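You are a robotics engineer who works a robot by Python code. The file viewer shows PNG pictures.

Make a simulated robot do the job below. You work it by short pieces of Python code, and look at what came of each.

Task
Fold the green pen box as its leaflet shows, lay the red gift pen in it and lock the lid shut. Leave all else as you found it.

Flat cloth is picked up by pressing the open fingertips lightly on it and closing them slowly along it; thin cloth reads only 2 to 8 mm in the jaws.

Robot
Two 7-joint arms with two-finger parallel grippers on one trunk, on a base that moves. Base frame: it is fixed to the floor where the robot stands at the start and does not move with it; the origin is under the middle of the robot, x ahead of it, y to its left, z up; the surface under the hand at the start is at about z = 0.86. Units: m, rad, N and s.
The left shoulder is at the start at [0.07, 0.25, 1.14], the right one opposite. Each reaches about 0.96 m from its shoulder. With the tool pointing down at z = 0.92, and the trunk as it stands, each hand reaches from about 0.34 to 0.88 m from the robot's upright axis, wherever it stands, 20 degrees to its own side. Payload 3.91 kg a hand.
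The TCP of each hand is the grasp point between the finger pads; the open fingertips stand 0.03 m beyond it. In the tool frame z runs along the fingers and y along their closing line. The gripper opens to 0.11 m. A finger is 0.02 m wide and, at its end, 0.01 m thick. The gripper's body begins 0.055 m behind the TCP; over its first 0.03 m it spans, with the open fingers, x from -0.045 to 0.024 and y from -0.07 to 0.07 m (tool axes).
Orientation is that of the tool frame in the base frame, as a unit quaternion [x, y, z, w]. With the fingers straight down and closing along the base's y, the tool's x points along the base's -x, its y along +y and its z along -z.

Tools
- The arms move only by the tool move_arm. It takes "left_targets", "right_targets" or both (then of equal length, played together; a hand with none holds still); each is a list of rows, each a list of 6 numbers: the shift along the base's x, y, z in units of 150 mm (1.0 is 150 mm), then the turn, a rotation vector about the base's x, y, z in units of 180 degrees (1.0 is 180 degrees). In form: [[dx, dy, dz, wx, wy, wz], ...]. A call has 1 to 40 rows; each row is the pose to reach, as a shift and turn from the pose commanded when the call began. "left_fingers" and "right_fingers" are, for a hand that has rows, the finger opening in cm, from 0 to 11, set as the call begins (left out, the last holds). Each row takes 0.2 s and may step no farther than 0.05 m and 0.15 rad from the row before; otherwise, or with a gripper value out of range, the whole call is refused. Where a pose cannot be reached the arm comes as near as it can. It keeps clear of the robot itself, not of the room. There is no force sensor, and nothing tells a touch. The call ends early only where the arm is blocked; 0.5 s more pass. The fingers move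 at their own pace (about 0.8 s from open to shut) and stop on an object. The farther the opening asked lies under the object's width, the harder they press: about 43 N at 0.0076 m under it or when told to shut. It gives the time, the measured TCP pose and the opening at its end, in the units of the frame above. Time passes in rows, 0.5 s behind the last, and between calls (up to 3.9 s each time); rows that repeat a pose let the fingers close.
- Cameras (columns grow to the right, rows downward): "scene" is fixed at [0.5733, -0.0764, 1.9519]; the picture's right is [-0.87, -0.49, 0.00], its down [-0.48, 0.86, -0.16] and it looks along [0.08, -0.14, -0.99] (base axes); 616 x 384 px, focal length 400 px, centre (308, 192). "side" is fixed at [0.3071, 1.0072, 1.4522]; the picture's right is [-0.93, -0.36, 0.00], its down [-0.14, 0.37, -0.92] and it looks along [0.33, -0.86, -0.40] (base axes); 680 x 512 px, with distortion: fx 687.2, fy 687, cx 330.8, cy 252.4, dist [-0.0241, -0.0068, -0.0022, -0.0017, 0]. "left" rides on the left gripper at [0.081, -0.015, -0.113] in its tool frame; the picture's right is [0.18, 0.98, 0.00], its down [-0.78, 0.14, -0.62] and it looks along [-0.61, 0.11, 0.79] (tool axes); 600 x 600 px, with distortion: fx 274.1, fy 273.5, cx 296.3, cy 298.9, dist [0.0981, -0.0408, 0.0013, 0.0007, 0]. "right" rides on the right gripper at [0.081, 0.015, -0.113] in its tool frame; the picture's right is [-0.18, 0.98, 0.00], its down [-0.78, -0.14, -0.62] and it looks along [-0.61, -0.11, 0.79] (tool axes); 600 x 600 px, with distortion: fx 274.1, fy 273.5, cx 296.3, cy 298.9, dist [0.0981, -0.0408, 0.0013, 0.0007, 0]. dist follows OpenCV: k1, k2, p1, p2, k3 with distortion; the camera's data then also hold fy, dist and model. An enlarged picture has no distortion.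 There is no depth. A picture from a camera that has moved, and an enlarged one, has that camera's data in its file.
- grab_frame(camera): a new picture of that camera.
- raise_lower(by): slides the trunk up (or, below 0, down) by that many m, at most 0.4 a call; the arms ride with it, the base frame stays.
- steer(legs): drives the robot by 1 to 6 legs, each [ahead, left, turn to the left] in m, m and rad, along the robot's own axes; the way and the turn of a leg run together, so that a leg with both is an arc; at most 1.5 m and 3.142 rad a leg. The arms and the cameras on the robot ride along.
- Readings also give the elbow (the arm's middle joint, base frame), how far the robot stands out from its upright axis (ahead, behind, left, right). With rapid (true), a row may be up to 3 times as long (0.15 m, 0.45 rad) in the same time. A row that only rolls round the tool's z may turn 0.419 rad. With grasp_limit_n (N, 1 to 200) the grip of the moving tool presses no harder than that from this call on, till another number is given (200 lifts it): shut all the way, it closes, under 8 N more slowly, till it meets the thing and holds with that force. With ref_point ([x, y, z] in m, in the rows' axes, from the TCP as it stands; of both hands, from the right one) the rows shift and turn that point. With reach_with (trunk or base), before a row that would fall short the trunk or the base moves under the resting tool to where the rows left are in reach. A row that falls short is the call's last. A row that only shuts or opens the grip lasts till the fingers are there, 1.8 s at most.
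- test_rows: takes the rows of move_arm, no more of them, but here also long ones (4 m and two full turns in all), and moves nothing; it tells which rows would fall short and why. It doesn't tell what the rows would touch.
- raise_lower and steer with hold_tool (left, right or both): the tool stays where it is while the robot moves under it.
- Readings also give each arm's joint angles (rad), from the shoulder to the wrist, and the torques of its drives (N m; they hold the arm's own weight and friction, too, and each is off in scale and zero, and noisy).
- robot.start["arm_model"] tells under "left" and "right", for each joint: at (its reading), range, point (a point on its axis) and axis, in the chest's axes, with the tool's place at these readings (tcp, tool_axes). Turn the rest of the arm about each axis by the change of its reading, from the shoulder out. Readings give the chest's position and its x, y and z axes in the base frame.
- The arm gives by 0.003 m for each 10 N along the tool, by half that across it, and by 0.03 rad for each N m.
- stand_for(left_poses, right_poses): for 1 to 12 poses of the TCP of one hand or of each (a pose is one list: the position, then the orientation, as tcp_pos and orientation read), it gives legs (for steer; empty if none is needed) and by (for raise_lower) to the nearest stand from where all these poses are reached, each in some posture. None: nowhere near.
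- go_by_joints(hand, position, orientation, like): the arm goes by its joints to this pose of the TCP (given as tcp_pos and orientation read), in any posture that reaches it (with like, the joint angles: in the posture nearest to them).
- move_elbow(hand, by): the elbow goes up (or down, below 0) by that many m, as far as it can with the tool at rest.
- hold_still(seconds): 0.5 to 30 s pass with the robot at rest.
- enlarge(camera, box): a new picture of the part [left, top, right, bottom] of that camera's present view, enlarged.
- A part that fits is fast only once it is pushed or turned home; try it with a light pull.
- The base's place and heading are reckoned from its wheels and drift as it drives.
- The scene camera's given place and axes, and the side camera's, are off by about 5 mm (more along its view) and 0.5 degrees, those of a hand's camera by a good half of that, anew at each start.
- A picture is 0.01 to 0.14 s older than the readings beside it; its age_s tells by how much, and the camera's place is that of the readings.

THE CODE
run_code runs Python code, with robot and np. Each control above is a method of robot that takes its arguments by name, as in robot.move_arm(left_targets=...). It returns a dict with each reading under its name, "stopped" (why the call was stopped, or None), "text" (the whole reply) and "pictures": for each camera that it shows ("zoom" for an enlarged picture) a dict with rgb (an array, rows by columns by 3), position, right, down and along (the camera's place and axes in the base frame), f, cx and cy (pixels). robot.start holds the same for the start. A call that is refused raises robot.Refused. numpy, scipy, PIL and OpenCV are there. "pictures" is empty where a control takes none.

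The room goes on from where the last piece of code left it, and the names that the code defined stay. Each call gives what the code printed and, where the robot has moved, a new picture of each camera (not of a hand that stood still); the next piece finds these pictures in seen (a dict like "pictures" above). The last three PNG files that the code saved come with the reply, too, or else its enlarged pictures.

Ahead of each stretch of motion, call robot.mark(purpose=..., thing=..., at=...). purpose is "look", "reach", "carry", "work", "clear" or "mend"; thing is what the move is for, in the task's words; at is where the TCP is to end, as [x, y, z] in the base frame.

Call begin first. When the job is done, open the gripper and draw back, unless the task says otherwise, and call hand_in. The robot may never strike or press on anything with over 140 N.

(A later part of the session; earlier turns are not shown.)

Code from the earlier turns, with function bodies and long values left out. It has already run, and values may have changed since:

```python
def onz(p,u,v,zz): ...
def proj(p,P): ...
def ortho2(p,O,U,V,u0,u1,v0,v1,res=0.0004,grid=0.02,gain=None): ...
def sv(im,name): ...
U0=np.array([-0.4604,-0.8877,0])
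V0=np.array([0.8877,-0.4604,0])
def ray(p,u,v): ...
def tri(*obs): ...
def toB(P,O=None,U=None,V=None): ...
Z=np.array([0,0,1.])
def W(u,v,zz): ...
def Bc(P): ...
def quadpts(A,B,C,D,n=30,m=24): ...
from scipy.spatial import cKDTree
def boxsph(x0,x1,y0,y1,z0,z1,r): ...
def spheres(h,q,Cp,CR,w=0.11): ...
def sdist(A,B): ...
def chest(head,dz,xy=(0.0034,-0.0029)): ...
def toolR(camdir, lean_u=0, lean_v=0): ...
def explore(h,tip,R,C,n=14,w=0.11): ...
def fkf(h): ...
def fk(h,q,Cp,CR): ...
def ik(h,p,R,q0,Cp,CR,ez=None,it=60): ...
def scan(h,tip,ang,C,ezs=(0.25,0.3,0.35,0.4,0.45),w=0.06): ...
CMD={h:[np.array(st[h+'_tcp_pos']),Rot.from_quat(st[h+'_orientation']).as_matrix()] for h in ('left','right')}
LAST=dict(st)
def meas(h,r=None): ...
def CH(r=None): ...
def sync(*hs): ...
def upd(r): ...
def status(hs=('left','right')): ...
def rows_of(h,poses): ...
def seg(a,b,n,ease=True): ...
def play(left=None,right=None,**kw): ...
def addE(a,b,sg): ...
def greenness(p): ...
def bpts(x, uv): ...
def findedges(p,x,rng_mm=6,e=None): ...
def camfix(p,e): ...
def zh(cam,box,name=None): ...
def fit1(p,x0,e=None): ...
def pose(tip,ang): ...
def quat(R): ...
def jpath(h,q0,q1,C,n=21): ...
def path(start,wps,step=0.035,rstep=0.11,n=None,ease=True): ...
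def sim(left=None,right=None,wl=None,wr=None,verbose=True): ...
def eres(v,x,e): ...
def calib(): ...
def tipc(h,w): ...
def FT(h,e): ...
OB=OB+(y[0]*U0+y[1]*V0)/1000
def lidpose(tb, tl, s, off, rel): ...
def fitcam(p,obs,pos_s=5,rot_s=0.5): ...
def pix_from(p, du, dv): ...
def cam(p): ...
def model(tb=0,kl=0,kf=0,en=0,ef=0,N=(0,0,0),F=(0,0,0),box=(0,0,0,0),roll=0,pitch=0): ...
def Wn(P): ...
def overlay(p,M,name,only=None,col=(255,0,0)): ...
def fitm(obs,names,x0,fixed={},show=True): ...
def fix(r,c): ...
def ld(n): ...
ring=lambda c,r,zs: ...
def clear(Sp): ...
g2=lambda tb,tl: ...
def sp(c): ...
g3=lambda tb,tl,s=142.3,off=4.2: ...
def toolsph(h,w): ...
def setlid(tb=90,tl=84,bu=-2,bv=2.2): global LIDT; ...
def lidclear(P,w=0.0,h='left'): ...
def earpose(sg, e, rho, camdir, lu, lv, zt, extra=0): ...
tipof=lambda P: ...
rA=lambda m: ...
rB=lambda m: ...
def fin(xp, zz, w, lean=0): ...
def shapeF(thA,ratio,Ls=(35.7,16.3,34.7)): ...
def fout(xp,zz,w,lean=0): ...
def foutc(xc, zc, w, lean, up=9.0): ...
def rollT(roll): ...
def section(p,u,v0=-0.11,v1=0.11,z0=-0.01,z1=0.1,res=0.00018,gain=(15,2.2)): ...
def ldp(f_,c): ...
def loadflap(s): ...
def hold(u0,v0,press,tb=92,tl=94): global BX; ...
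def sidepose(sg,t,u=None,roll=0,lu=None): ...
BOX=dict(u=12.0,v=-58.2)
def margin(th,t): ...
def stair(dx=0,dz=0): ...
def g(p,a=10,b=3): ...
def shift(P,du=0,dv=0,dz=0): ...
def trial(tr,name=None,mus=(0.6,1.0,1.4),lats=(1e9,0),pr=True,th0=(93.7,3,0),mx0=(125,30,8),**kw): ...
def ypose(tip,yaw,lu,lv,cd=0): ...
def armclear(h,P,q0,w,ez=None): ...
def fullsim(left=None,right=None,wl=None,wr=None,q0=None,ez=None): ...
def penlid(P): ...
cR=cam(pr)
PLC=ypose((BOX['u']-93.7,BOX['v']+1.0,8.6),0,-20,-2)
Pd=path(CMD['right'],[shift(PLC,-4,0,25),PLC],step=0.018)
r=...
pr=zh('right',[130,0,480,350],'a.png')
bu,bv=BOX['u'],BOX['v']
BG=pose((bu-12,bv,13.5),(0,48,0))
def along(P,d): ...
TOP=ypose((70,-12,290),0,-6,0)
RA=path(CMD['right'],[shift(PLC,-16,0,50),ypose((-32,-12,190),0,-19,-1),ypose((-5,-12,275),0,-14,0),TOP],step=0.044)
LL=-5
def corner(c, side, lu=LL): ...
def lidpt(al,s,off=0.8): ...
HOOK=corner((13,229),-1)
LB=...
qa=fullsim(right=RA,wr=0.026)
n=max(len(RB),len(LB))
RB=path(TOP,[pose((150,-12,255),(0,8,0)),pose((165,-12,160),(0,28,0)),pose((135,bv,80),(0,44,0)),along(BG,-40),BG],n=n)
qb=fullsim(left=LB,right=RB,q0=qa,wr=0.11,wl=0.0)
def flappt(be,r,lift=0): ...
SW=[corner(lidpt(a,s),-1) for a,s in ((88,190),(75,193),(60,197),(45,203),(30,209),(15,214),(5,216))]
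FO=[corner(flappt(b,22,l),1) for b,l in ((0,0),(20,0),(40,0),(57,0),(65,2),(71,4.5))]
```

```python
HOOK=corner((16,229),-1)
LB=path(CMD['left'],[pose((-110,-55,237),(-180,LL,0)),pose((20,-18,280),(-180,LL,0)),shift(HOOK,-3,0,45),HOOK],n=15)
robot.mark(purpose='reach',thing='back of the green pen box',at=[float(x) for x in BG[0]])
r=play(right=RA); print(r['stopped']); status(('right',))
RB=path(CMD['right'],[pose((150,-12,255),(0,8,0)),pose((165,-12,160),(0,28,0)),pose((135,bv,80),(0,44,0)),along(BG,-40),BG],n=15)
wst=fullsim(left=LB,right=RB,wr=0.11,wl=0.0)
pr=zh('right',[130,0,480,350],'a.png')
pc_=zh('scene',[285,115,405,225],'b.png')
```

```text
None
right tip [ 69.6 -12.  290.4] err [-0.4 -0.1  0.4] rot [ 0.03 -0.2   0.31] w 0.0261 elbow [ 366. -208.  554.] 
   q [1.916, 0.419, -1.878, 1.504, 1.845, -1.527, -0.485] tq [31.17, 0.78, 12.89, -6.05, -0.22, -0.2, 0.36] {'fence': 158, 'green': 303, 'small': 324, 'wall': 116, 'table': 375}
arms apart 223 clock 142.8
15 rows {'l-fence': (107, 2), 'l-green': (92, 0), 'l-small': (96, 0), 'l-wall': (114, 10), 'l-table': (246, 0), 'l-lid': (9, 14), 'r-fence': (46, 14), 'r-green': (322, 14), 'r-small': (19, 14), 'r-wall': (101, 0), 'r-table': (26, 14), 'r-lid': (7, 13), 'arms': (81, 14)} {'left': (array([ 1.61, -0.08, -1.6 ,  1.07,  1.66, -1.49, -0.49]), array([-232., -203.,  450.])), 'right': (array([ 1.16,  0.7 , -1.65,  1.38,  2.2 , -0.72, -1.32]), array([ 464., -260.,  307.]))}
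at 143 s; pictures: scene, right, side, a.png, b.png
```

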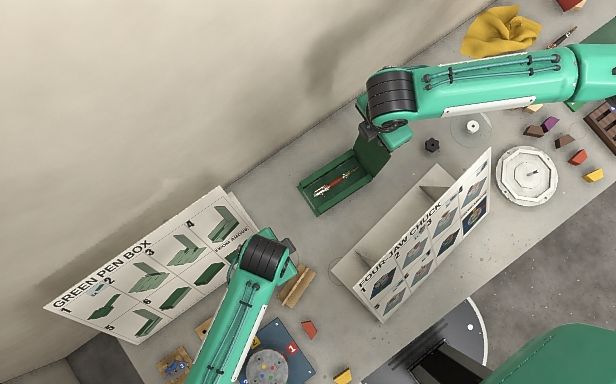

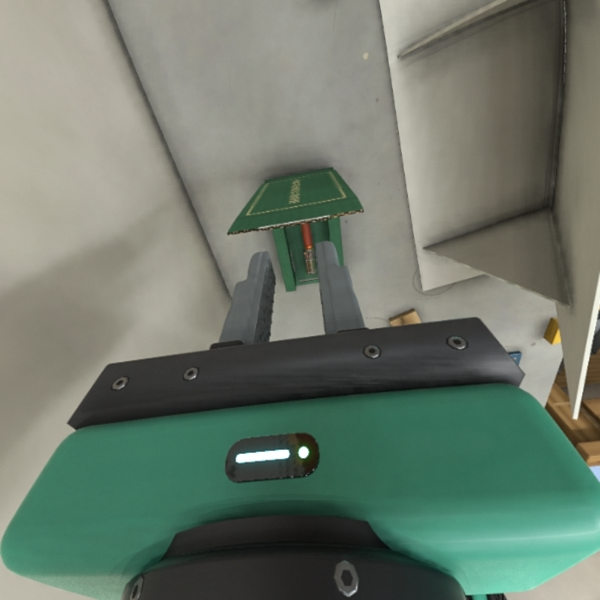

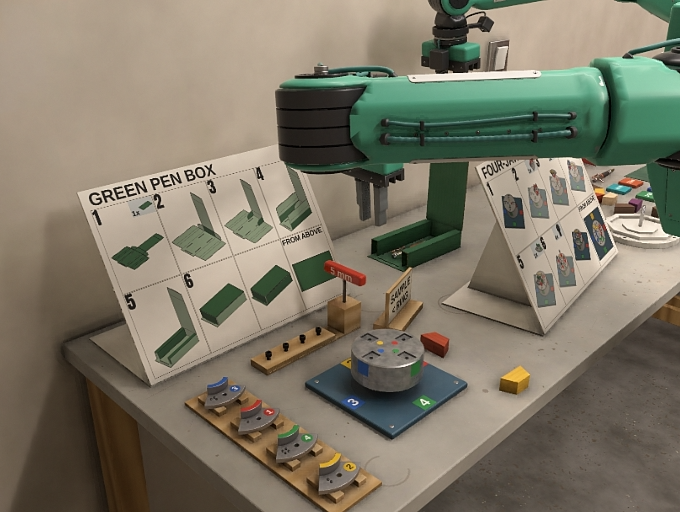

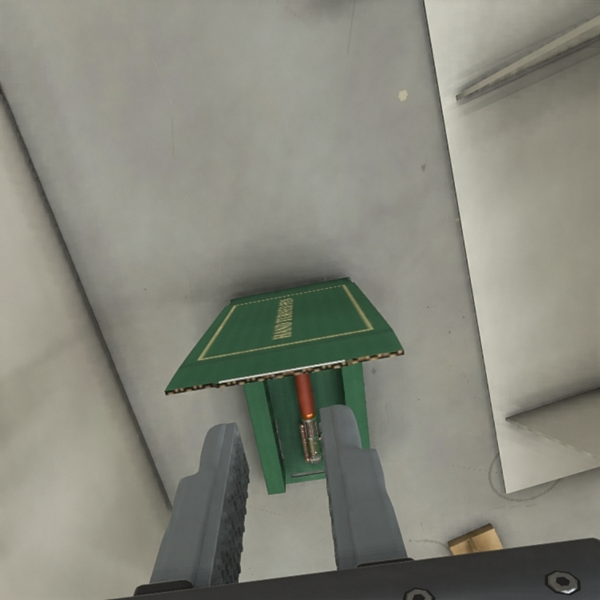

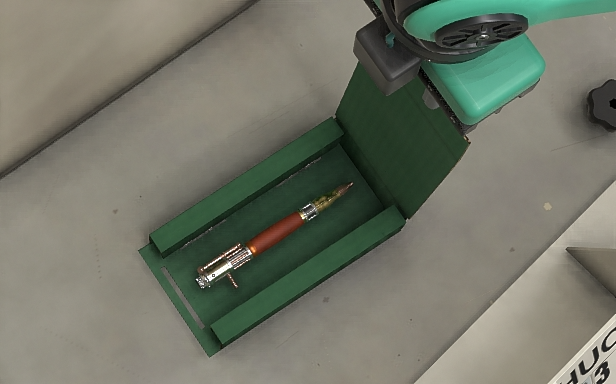

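```python
r=play(left=LB,right=RB,left_fingers=0,right_fingers=11); print(r['stopped']); status()
pr=zh('right',[60,50,540,400],'a.png')
ps=zh('side',[370,170,510,275],'b.png')
pl=zh('left',[130,100,480,400],'c.png')
```

```text
None
left tip [104.8 -12.2 229.5] err [-0.4  0.3 -0.4] rot [-0.11 -0.11 -0.  ] w 0.0 elbow [-236. -204.  449.] 
   q [1.606, -0.066, -1.583, 1.105, 1.644, -1.491, -0.471] tq [26.85, 1.04, 9.13, 0.27, 0.01, 0.14, 0.11] {'fence': 124, 'green': 254, 'small': 256, 'wall': 118, 'table': 315}
right tip [ 67.7 -12.   11.9] err [ 0.5  0.7 -1.6] rot [0.12 0.11 0.16] w 0.11 elbow [ 466. -263.  306.] 
   q [1.159, 0.705, -1.644, 1.393, 2.185, -0.716, -1.3] tq [28.8, 3.63, 13.16, -0.46, 0.42, 0.18, 0.39] {'fence': 45, 'green': 322, 'small': 21, 'wall': 103, 'table': 29}
arms apart 81 clock 147.0
at 147 s; pictures: scene, right, left, side, a.png, b.png, c.png
```

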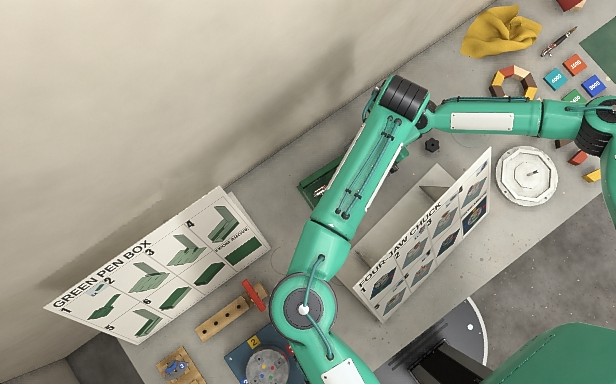

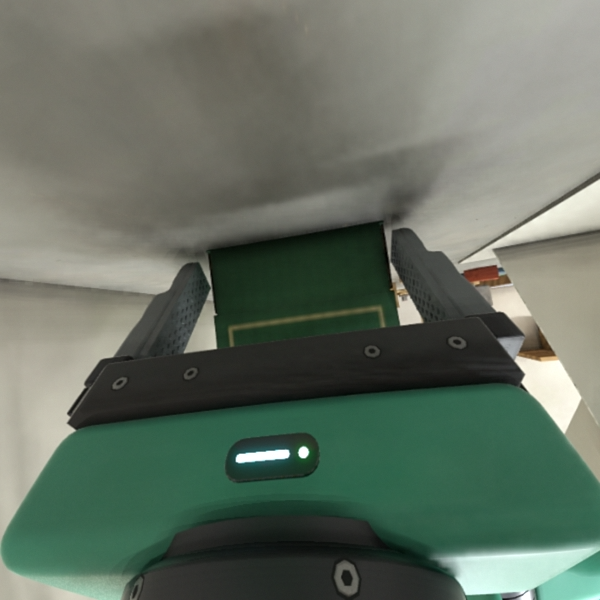

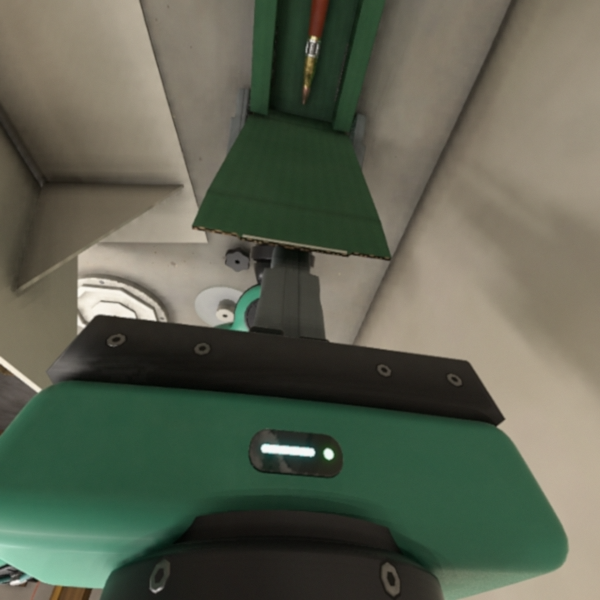

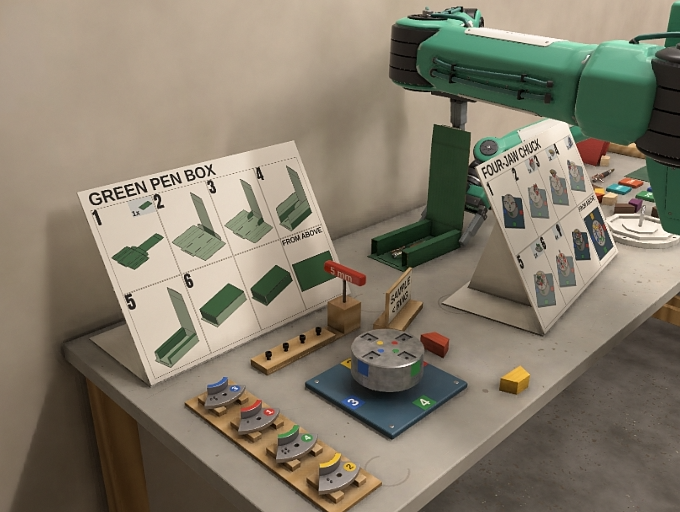

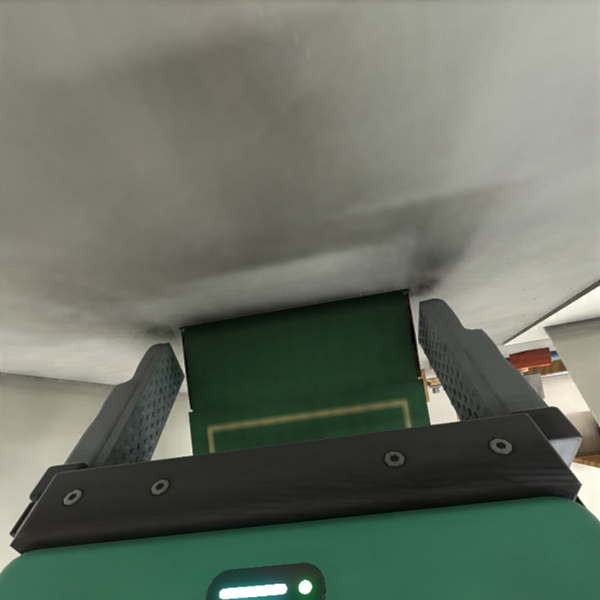

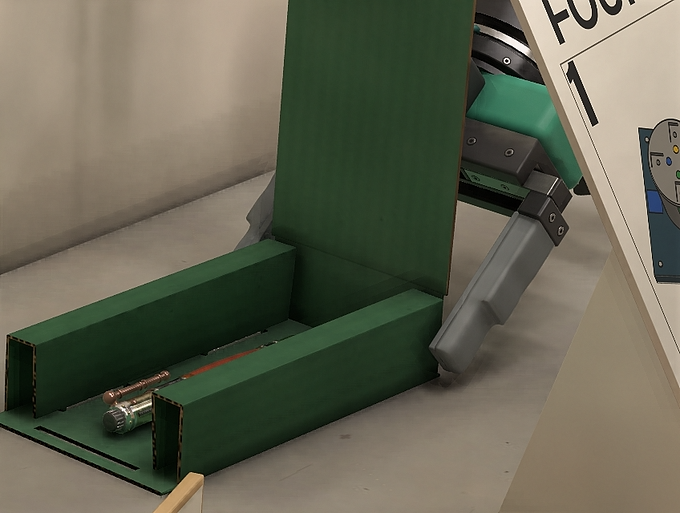

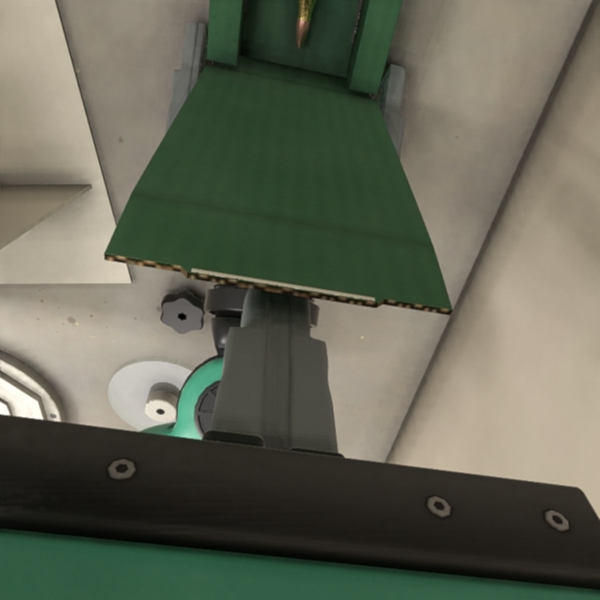

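```python
robot.mark(purpose='reach',thing='back of the green pen box',at=[float(x) for x in BG[0]])
r=play(right=[CMD['right']],right_fingers=0,grasp_limit_n=18); print(r['stopped']); status(('right',))
assert 0.094<LAST['right_gripper_width']<0.104
SW=[corner(lidpt(a,s),-1) for a,s in ((88,190),(75,193),(60,197),(45,202),(30,208),(15,213),(5,215))]
FO=[corner(flappt(b,22,l),1) for b,l in ((0,0),(20,0),(40,0),(57,0),(64,2),(69,4.5))]
P=path(CMD['left'],SW+FO[:1],step=0.030)+path(FO[0],FO[1:],step=0.005,ease=False)
for a in P: print(Bc(a[0]+0.03*a[1][:,2]).round(1),end=' ')
robot.mark(purpose='work',thing='lid of the green pen box',at=[float(x) for x in P[-1][0]])
r=play(left=P); print(r['stopped']); status()
ps=zh('side',[345,215,435,283],'a.png')
pl=zh('left',[170,130,430,340],'b.png')
```

```text
None
right tip [ 67.  -11.1  13.3] err [-0.2  1.6 -0.2] rot [-0.01  0.03  0.21] w 0.1009 elbow [ 466. -263.  306.] 
   q [1.159, 0.705, -1.642, 1.395, 2.182, -0.716, -1.3] tq [28.38, 3.4, 13.75, -0.63, 0.58, 0.37, 0.38] {'fence': 45, 'green': 321, 'small': 22, 'wall': 108, 'table': 30}
arms apart 80 clock 148.1
[ 87.4 -12.6 229.3] [ 65.6 -12.6 228.1] [ 40.7 -12.6 225.9] [ 13.9 -12.6 219.3] [-13.3 -12.6 208.1] [-39.8 -12.6 192.5] [-64.  -12.6 173.4] [-85.2 -12.6 150.9] [-101.7  -12.6  126.8] [-114.   -12.6  101.7] [-121.2  -12.6   77.9] [-125.3  -12.6   56.5] [-127.3  -12.6   38.8] [-126.8  -12.6   34.3] [-125.9  -12.6   30.1] [-123.8  -12.6   26.1] [-121.1  -12.6   22.4] [-117.6  -12.6   20. ] [-113.9  -12.6   22.3] None
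left tip [-116.2  -13.1   22. ] err [-2.3 -0.5 -0.3] rot [ 0.04 -0.14  0.15] w 0.0 elbow [-409. -250.  346.] 
   q [1.339, 0.377, -1.714, 1.342, 1.456, -1.229, -0.649] tq [25.95, -2.29, 9.21, 2.43, 0.49, 0.59, 0.18] {'fence': 118, 'green': 38, 'small': 108, 'wall': 108, 'table': 107}
right tip [ 67.4 -11.3  12.8] err [ 0.2  1.4 -0.7] rot [ 0.05  0.12 -0.02] w 0.1009 elbow [ 466. -263.  305.] 
   q [1.154, 0.705, -1.639, 1.389, 2.187, -0.719, -1.306] tq [29.63, 2.38, 13.7, 0.58, 0.54, 0.54, 0.38] {'fence': 45, 'green': 322, 'small': 19, 'wall': 108, 'table': 27}
arms apart 177 clock 152.3
at 152 s; pictures: scene, right, left, side, a.png, b.png
```

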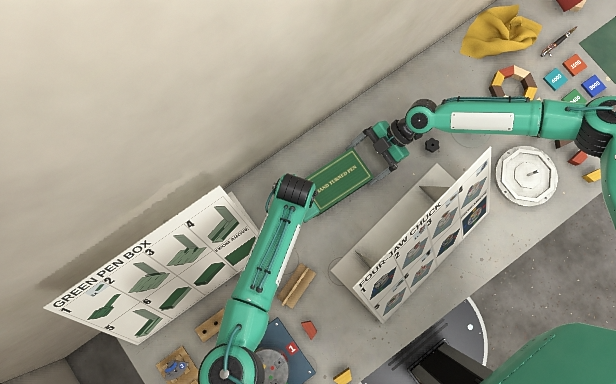

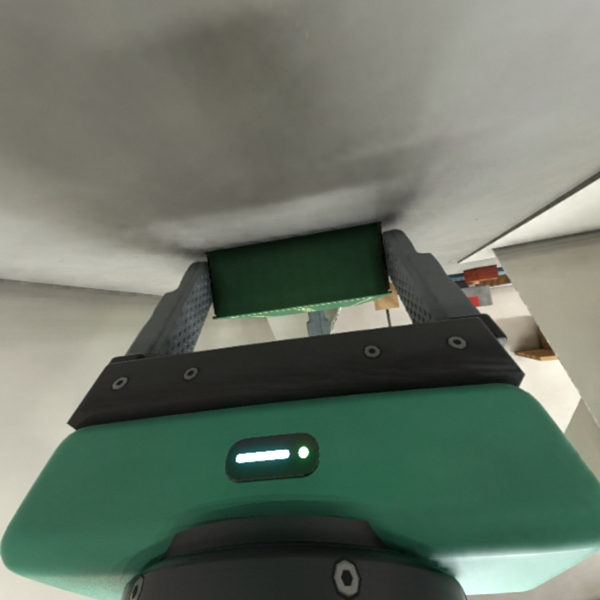

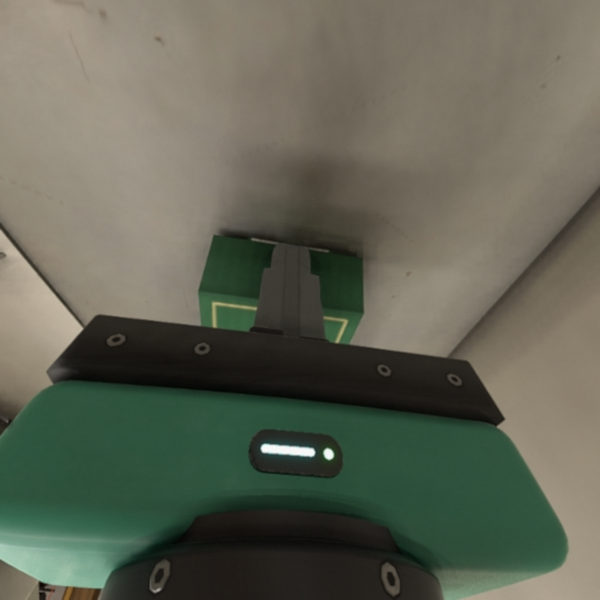

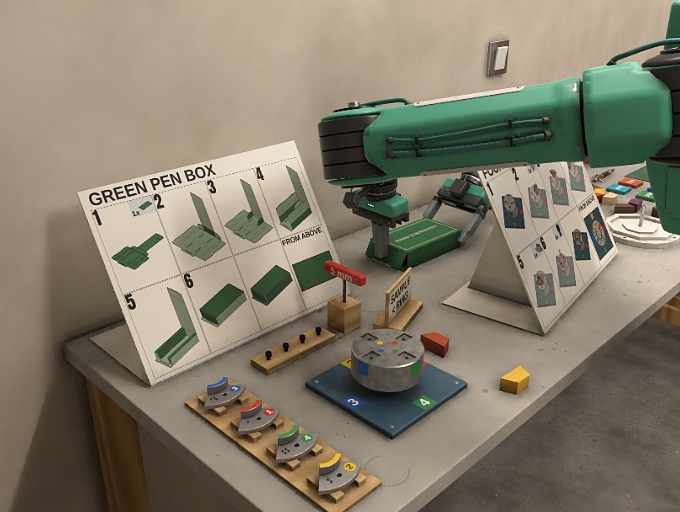

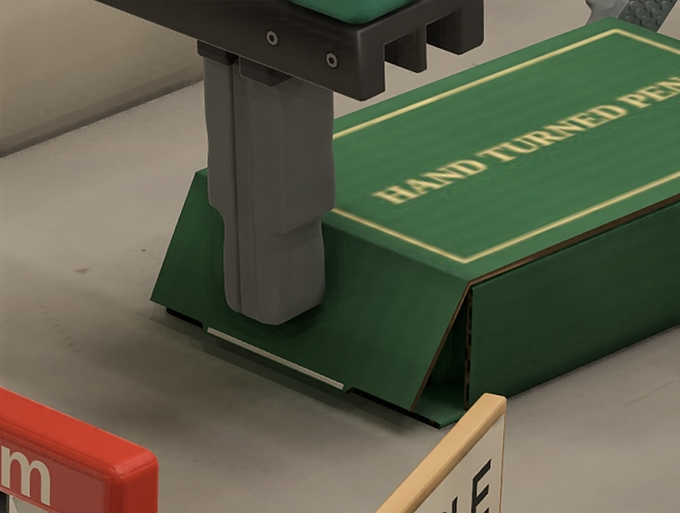

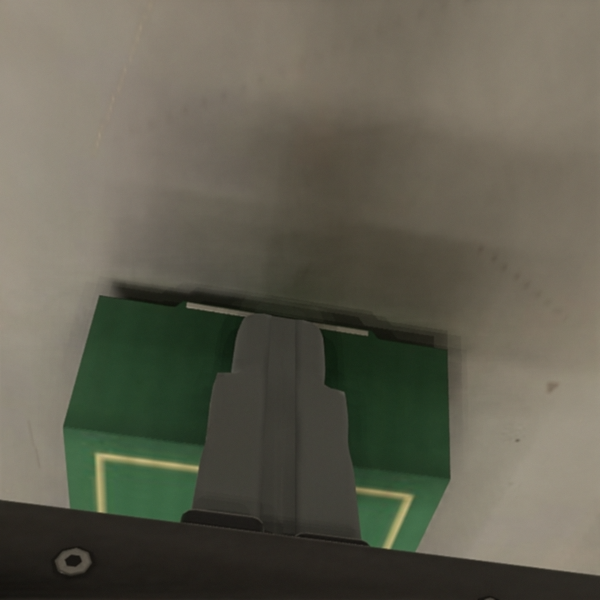

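```python
def lsec(p,v,u0=-0.135,u1=-0.07,z0=-0.008,z1=0.052,res=0.00009,gain=(8,3.0)):
    return ortho2(cam(p),OB+v/1000*V0,U0,Z,u0,u1,z0,z1,res,0.01,gain=gain)
pz=zh('side',[378,243,418,273]); sv(lsec(pz,BOX['v']+1-50),'a.png'); sv(g(pz,8,3),'b.png')
cs_,cl_=cam(ps),cam(pl)
for nme,a,b in (('flap near bottom',(412,409),(100,295)),('flap far bottom',(150,299),(447,349)),('hinge near',(469,281),(64,428)),('hinge far',(197,171),(450,479)),('white near',(343,387),(186,304)),('white far',(208,329),(368,333))):
    X,e=tri((cs_,*a),(cl_,*b)); print(nme,Bc(X).round(1),e*1000)
for nme,a in (('lip near',(439,426)),('lip far',(165,307))): print(nme,Bc(onz(cs_,*a,0.8605)).round(1))
```

```text
flap near bottom [-112.9  -59.3    6.2] [1.1 1.1]
flap far bottom [-113.7   36.9    6.2] [1.9 1.9]
hinge near [-94.7 -61.2  38.8] [1.4 1.4]
hinge far [-96.   37.8  39.7] [1.6 1.6]
white near [-114.4  -36.5    5.4] [1.7 1.7]
white far [-114.2   13.9    5.2] [1.8 1.8]
lip near [-108.1  -63.7    0.5]
lip far [-107.5   39.6    0.5]
at 152 s; pictures: a.png, b.png
```

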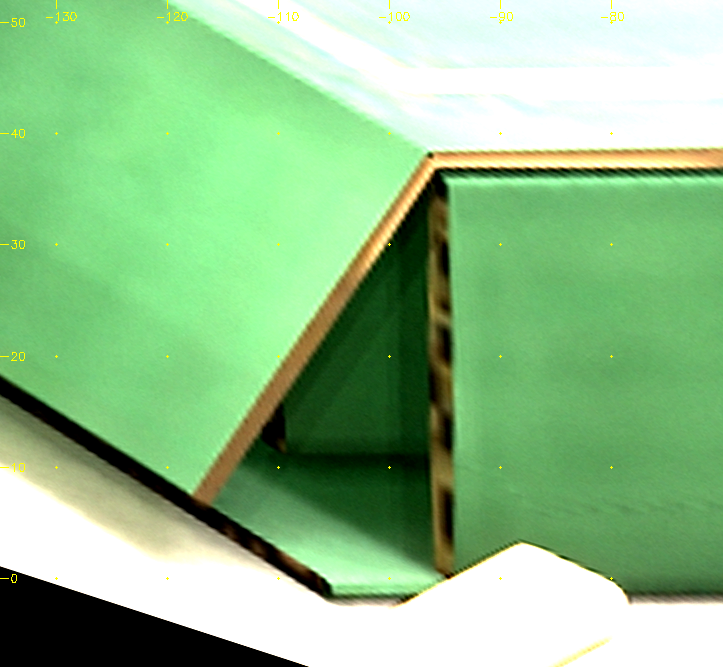

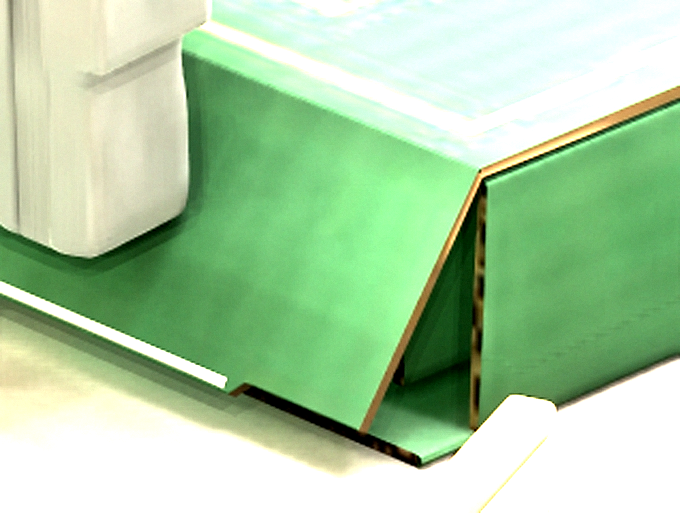

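```python
def cA(u,zz): return corner((u-BOX['u'],zz),1)
P=[cA(-102.3,20.8),cA(-100.6,19.2),cA(-100.0,21.3),cA(-99.2,23.6)]
r=play(left=P); print(r['stopped']); status(('left',))
pz=zh('side',[378,243,418,273]); sv(lsec(pz,BOX['v']+1-50),'a.png'); sv(g(pz,8,3),'b.png')
pl=zh('left',[170,130,430,340]); sv(g(pl,8,2.2),'c.png')
```

```text
None
left tip [-111.9  -13.1   22.7] err [-2.7 -0.5 -0. ] rot [ 0.04 -0.14  0.15] w 0.0 elbow [-409. -244.  344.] 
   q [1.339, 0.367, -1.712, 1.337, 1.454, -1.232, -0.646] tq [26.46, -2.05, 9.56, 3.24, 0.62, 0.68, 0.16] {'fence': 116, 'green': 41, 'small': 111, 'wall': 108, 'table': 108}
arms apart 172 clock 153.4
at 153 s; pictures: scene, left, side, a.png, b.png, c.png
```

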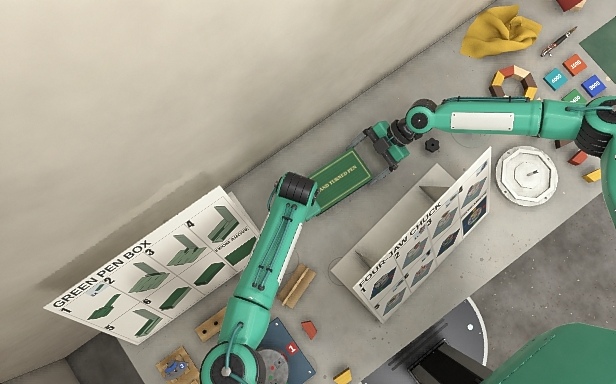

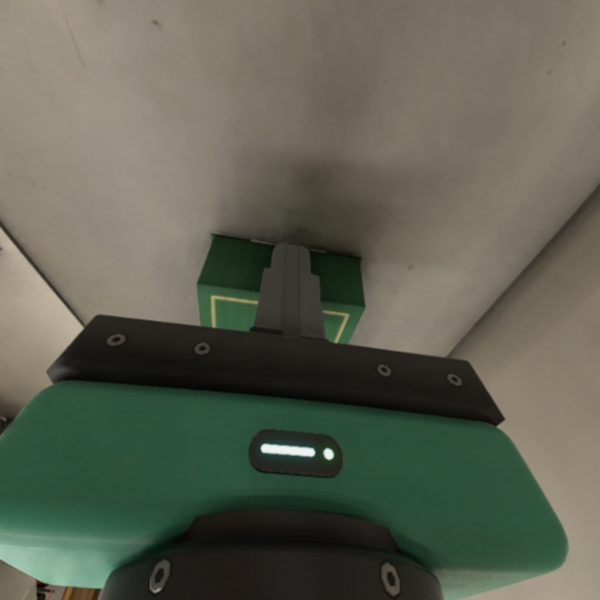

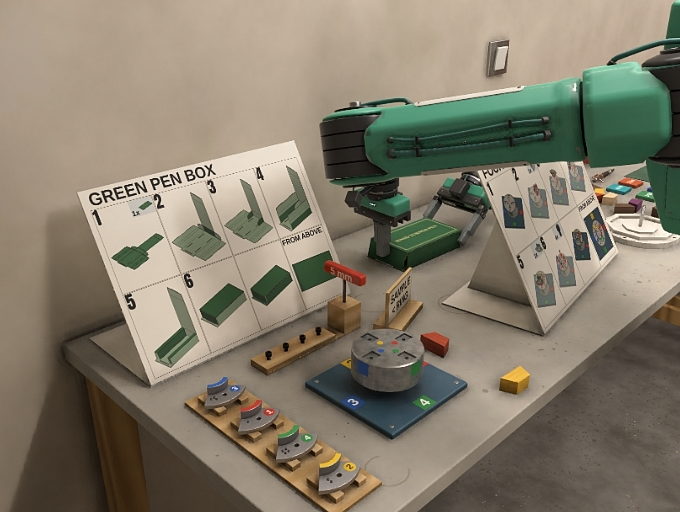

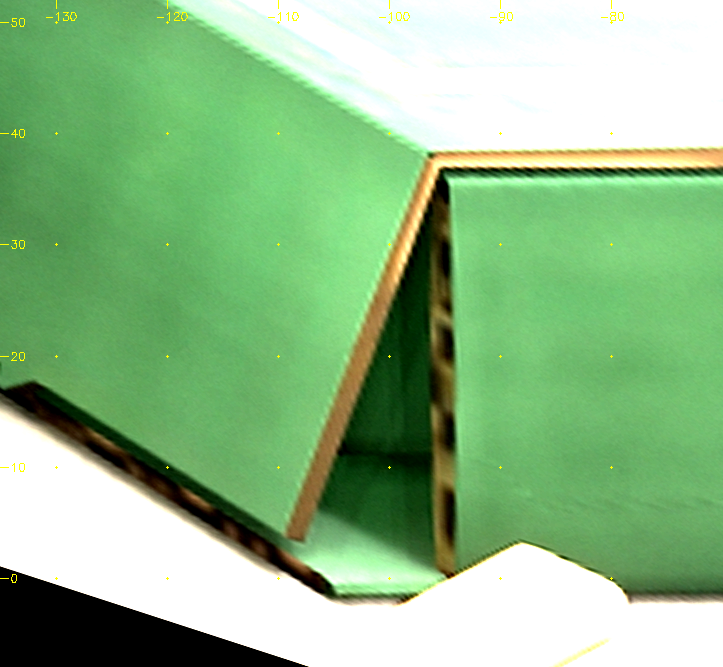

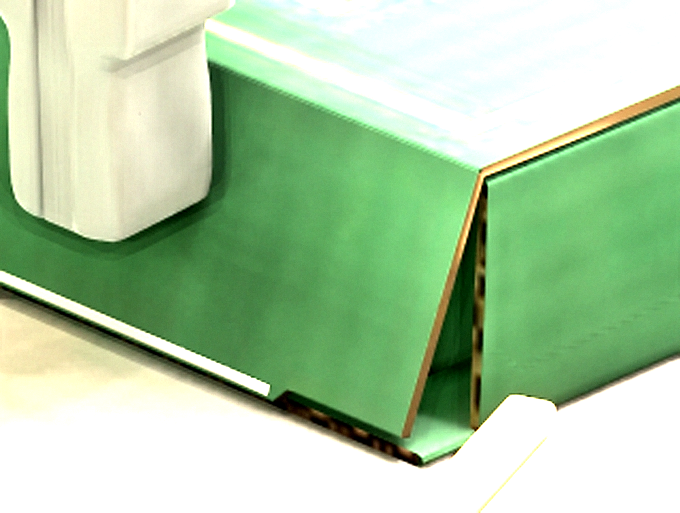

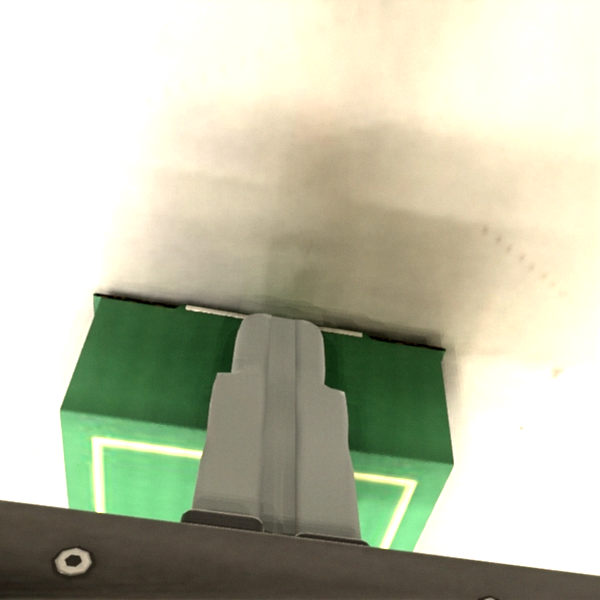

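```python
P=[cA(-98.0,24.2),cA(-97.3,26.2),cA(-96.8,28.2)]
r=play(left=P); print(r['stopped']); status()
pz=zh('side',[378,243,418,273]); sv(lsec(pz,BOX['v']+1-50),'a.png'); sv(g(pz,8,3),'b.png')
```

```text
None
left tip [-108.2  -13.7   27.1] err [-1.4 -1.2 -0.2] rot [ 0.1  -0.24  0.15] w 0.0 elbow [-408. -243.  346.] 
   q [1.344, 0.367, -1.71, 1.347, 1.454, -1.241, -0.637] tq [25.72, -3.3, 9.8, 3.11, 0.75, 0.95, 0.14] {'fence': 115, 'green': 45, 'small': 112, 'wall': 110, 'table': 112}
right tip [ 69.6 -11.2  12.6] err [ 2.3  1.6 -0.9] rot [-0.01  0.33  0.16] w 0.1008 elbow [ 466. -263.  305.] 
   q [1.155, 0.707, -1.639, 1.389, 2.187, -0.721, -1.306] tq [28.85, 0.8, 14.47, 1.31, 0.88, 0.59, 0.33] {'fence': 46, 'green': 324, 'small': 19, 'wall': 108, 'table': 28}
arms apart 172 clock 154.2
at 154 s; pictures: scene, left, side, a.png, b.png
```

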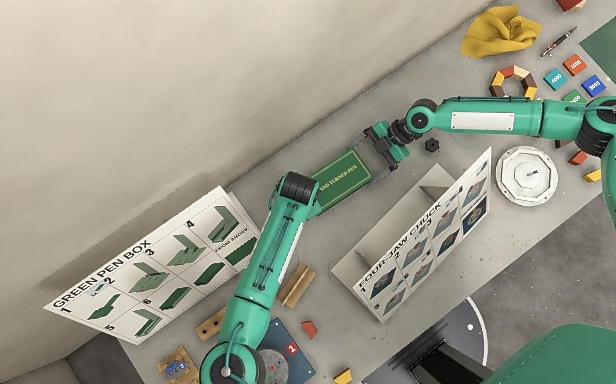

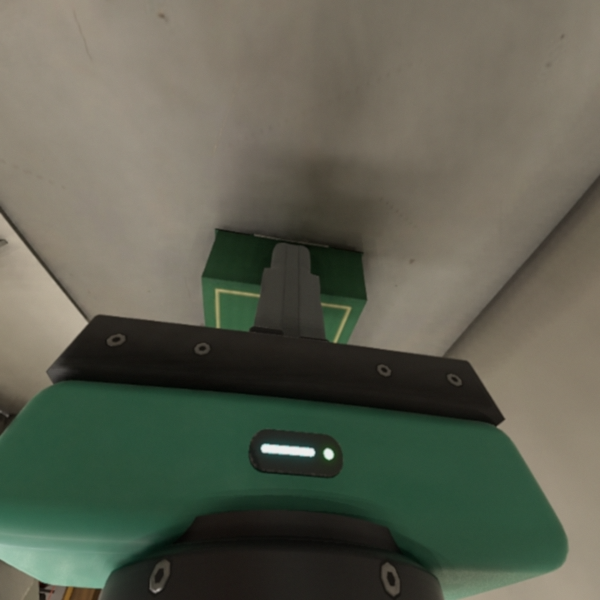

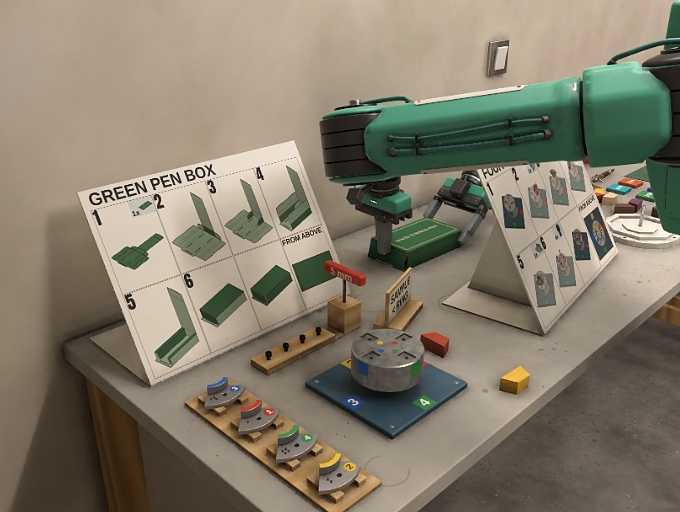

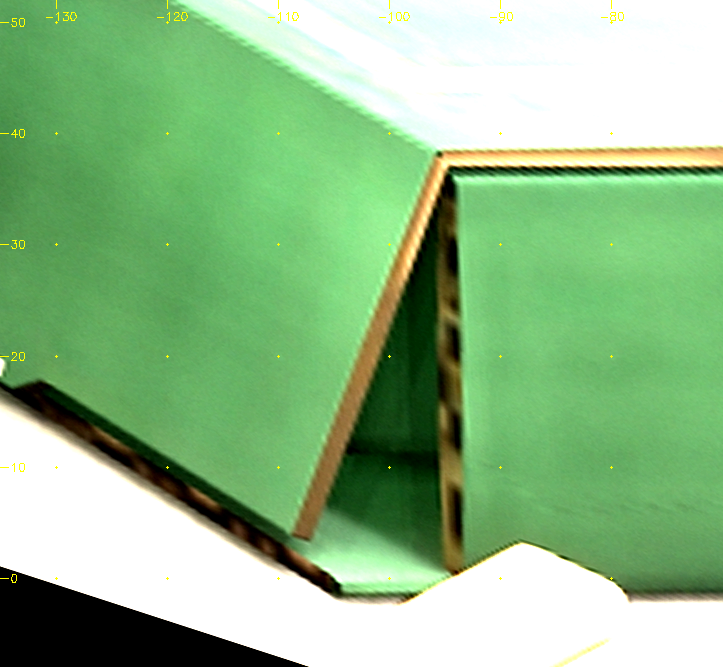

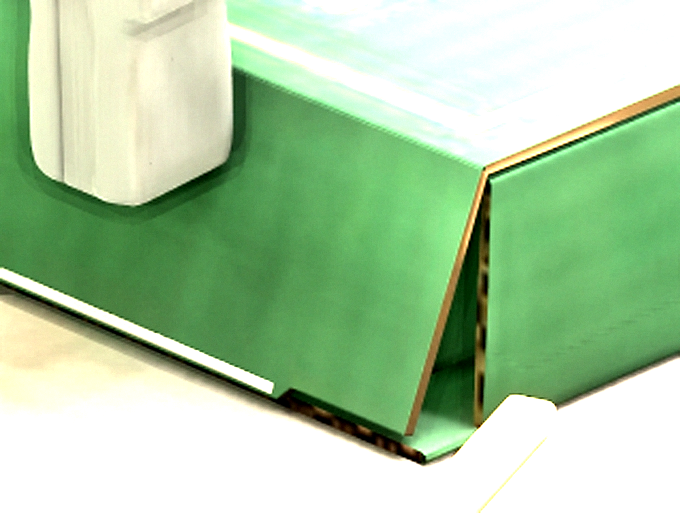

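```python
LAM=21; WF=76; H2=np.array([-95.4,39.0]); VB=-11.8
def padpose(c,lam=None,w=None,cd=-90):
    lam=LAM if lam is None else lam; w=WF if w is None else w; l=np.radians(lam)
    return pose((c[0]+w/2*np.cos(l),VB,c[1]+w/2*np.sin(l)),(cd,-lam,0))
def arc(be,r,lift=0):
    b=np.radians(be); return H2+np.array([-r*np.cos(b)-0.8*np.sin(b),lift-r*np.sin(b)+0.8*np.cos(b)])
T1=[pose((-112,VB,35),(-180,-5,0)),pose((-107,VB,46),(-176,-5,0)),pose((-85,VB,53),(-155,-7,0)),pose((-80,VB,56),(-120,-12,0)),padpose(arc(30,26,14),lam=19,cd=-93),padpose(arc(34,25))]
PT=path(CMD['left'],T1,step=0.012,rstep=0.125)
def tips(P,w):
    p,R=P; return [Bc(p+R@np.array([0,s*w/2000,0.03])).round() for s in (1,-1)]
for a in PT: print(tips(a,WF))
FO2=[padpose(arc(b,25,l)+[1.5*(b>50),0]) for b,l in ((46,0),(57,0),(64,2),(70,4.5))]
PF=path(PT[-1],FO2,step=0.005,ease=False)
for a in PF: print(tips(a,WF))
M_=model(90,90,40,90,90,(90,90,90),(90,90,90),box=(BOX['u'],BOX['v'],0,2)); LIDT=cKDTree(quadpts(*Wn(M_['lid']),40,24))
q=fullsim(left=PT+PF,wl=0.076)
print(np.abs(np.diff(np.array(rows_of('left',PT))[:,3:],axis=0)).max()*np.pi)
```

```text
[array([-112.,   26.,   33.]), array([-112.,  -50.,   33.])]
[array([-112.,   26.,   41.]), array([-109.,  -50.,   41.])]
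[array([-109.,   26.,   47.]), array([-101.,  -50.,   47.])]
[array([-106.,   25.,   49.]), array([-90., -49.,  51.])]
[array([-102.,   24.,   50.]), array([-78., -48.,  53.])]
[array([-101.,   22.,   51.]), array([-69., -46.,  55.])]
[array([-103.,   20.,   51.]), array([-63., -44.,  57.])]
[array([-106.,   17.,   51.]), array([-58., -41.,  59.])]
[array([-108.,   14.,   50.]), array([-53., -38.,  61.])]
[array([-111.,   10.,   50.]), array([-50., -34.,  62.])]
[array([-113.,    6.,   49.]), array([-47., -30.,  63.])]
[array([-115.,    2.,   47.]), array([-46., -26.,  65.])]
[array([-117.,   -2.,   45.]), array([-46., -22.,  65.])]
[array([-118.,   -6.,   43.]), array([-46., -18.,  66.])]
[array([-118.,   -9.,   41.]), array([-46., -14.,  65.])]
[array([-118.,  -11.,   35.]), array([-46., -13.,  61.])]
[array([-117.,  -12.,   26.]), array([-46., -12.,  53.])]
[array([-114.,  -12.,   22.]), array([-43., -12.,  50.])]
[array([-111.,  -12.,   19.]), array([-40., -12.,  47.])]
[array([-107.,  -12.,   19.]), array([-36., -12.,  46.])]
[array([-103.,  -12.,   20.]), array([-32., -12.,  48.])]
21 rows {'l-fence': (112, 5), 'l-green': (43, 0), 'l-small': (108, 18), 'l-wall': (103, 4), 'l-table': (93, 19), 'l-lid': (7, 0), 'arms': (104, 20)} {'left': (array([ 1.24,  0.39, -1.56,  1.33,  1.55, -1.11,  0.81]), array([-416., -256.,  312.])), 'right': (array([ 1.16,  0.71, -1.64,  1.39,  2.19, -0.72, -1.31]), array([ 466., -262.,  306.]))}
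0.1268588076128457
at 154 s; pictures: none, as the robot has not moved
```

```python
robot.mark(purpose='mend',thing='front flap of the lid of the green pen box',at=[float(x) for x in PT[-1][0]])
r=play(left=PT,left_fingers=WF/10); print(r['stopped']); status()
print(tips(meas('left'),LAST['left_gripper_width']*1000))
ps=zh('side',[345,215,435,283],'b.png')
pz=zh('side',[378,243,418,273]); sv(lsec(pz,BOX['v']+1-50),'a.png')
pl=zh('left',[130,100,480,400],'c.png')
```

```text
None
left tip [-79.6 -11.7  38.9] err [ 1.5 -0.  -0.4] rot [-0.04 -0.15 -0.09] w 0.0759 elbow [-430. -259.  320.] 
   q [1.264, 0.429, -1.576, 1.365, 1.573, -1.105, 0.806] tq [26.7, 0.65, 9.34, 3.16, 0.24, 0.37, 0.27] {'fence': 129, 'green': 66, 'small': 114, 'wall': 109, 'table': 103}
right tip [ 68.5 -10.4  12.3] err [ 1.2  2.2 -1.2] rot [-0.14  0.13  0.05] w 0.1008 elbow [ 468. -263.  309.] 
   q [1.161, 0.707, -1.642, 1.396, 2.182, -0.717, -1.297] tq [29.12, 3.15, 14.02, 0.19, 0.79, 0.37, 0.37] {'fence': 45, 'green': 322, 'small': 21, 'wall': 108, 'table': 29}
arms apart 116 clock 158.6
[array([-115.,  -12.,   25.]), array([-44., -12.,  52.])]
at 159 s; pictures: scene, left, side, b.png, a.png, c.png
```

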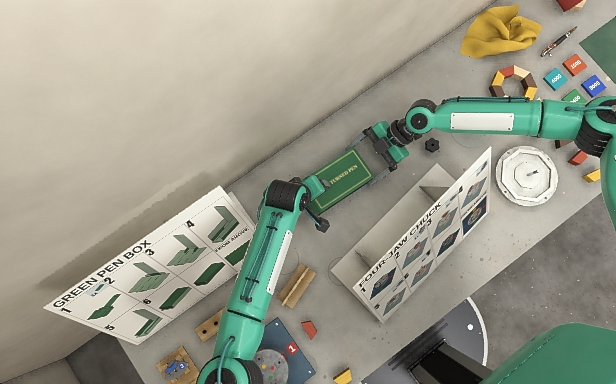

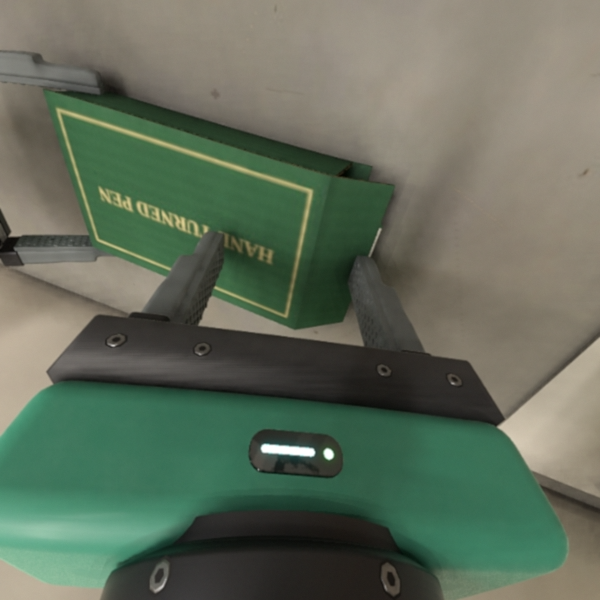

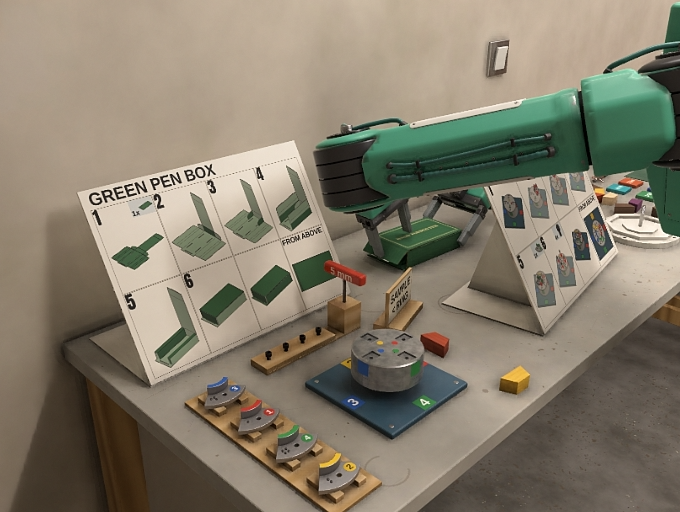

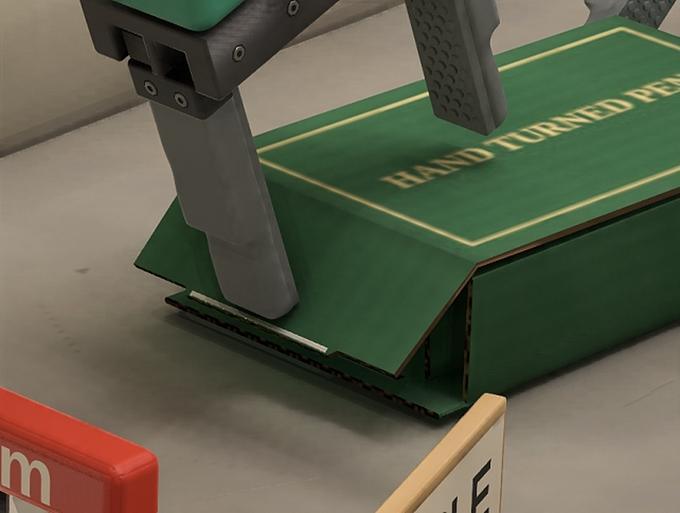

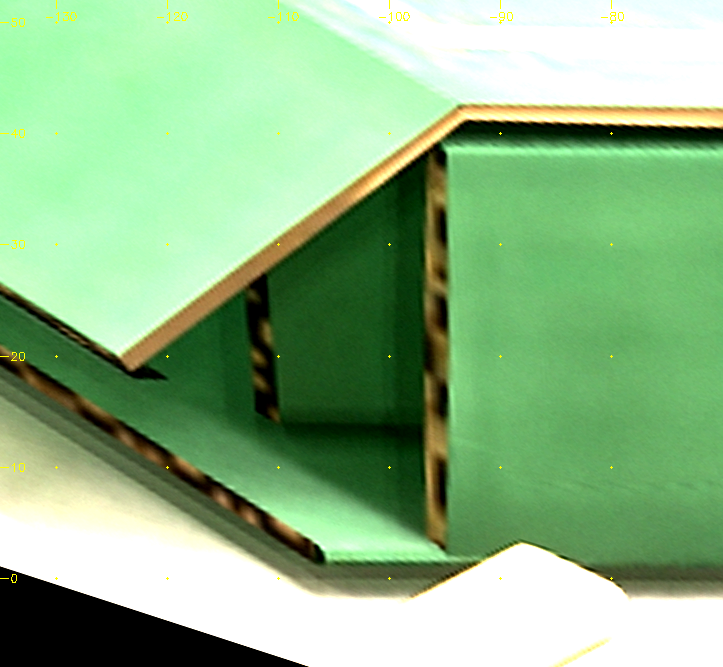

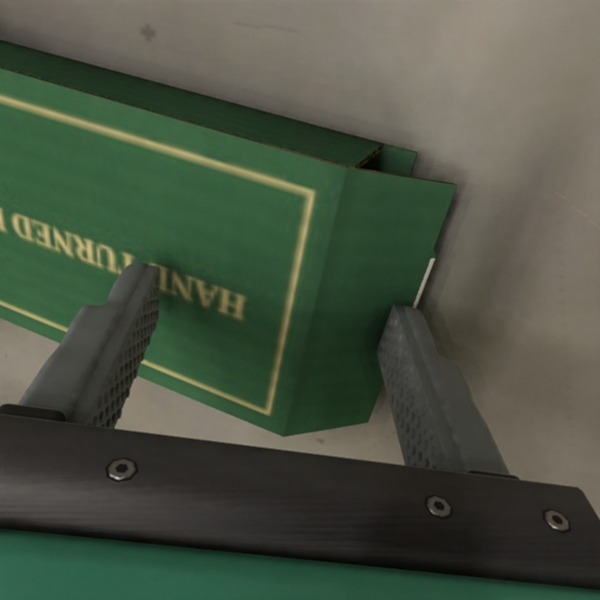

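```python
P=[padpose(c) for c in ((-114.2,24.8),(-111.2,23.3),(-107.6,22.0),(-103.6,21.0))]
robot.mark(purpose='work',thing='front flap of the lid of the green pen box',at=[float(x) for x in P[-1][0]])
r=play(left=P); print(r['stopped']); status()
print(tips(meas('left'),LAST['left_gripper_width']*1000))
pz=zh('side',[378,243,418,273]); sv(lsec(pz,BOX['v']+1-50),'a.png')
ps=zh('side',[358,232,414,274]); sv(g(ps,8,2.6),'b.png')
pl=zh('left',[290,130,430,290]); sv(g(pl,8,2.2),'c.png')
```

```text
None
left tip [-67.5 -12.   33.7] err [ 0.8 -0.2 -0.8] rot [ 0.34 -0.11  0.01] w 0.0758 elbow [-417. -257.  317.] 
   q [1.258, 0.403, -1.58, 1.349, 1.56, -1.101, 0.822] tq [25.65, -1.34, 8.94, 3.9, 0.65, 0.67, 0.18] {'fence': 122, 'green': 75, 'small': 113, 'wall': 109, 'table': 97}
right tip [ 69.7 -11.7  10.8] err [ 2.4  0.9 -2.6] rot [-0.23  0.19  0.16] w 0.1008 elbow [ 470. -261.  304.] 
   q [1.161, 0.709, -1.642, 1.395, 2.182, -0.719, -1.297] tq [30.09, 1.28, 14.34, 0.5, 0.88, 0.47, 0.39] {'fence': 46, 'green': 323, 'small': 20, 'wall': 107, 'table': 29}
arms apart 106 clock 159.8
[array([-103.,  -12.,   20.]), array([-32., -12.,  47.])]
at 160 s; pictures: scene, left, side, a.png, b.png, c.png
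```

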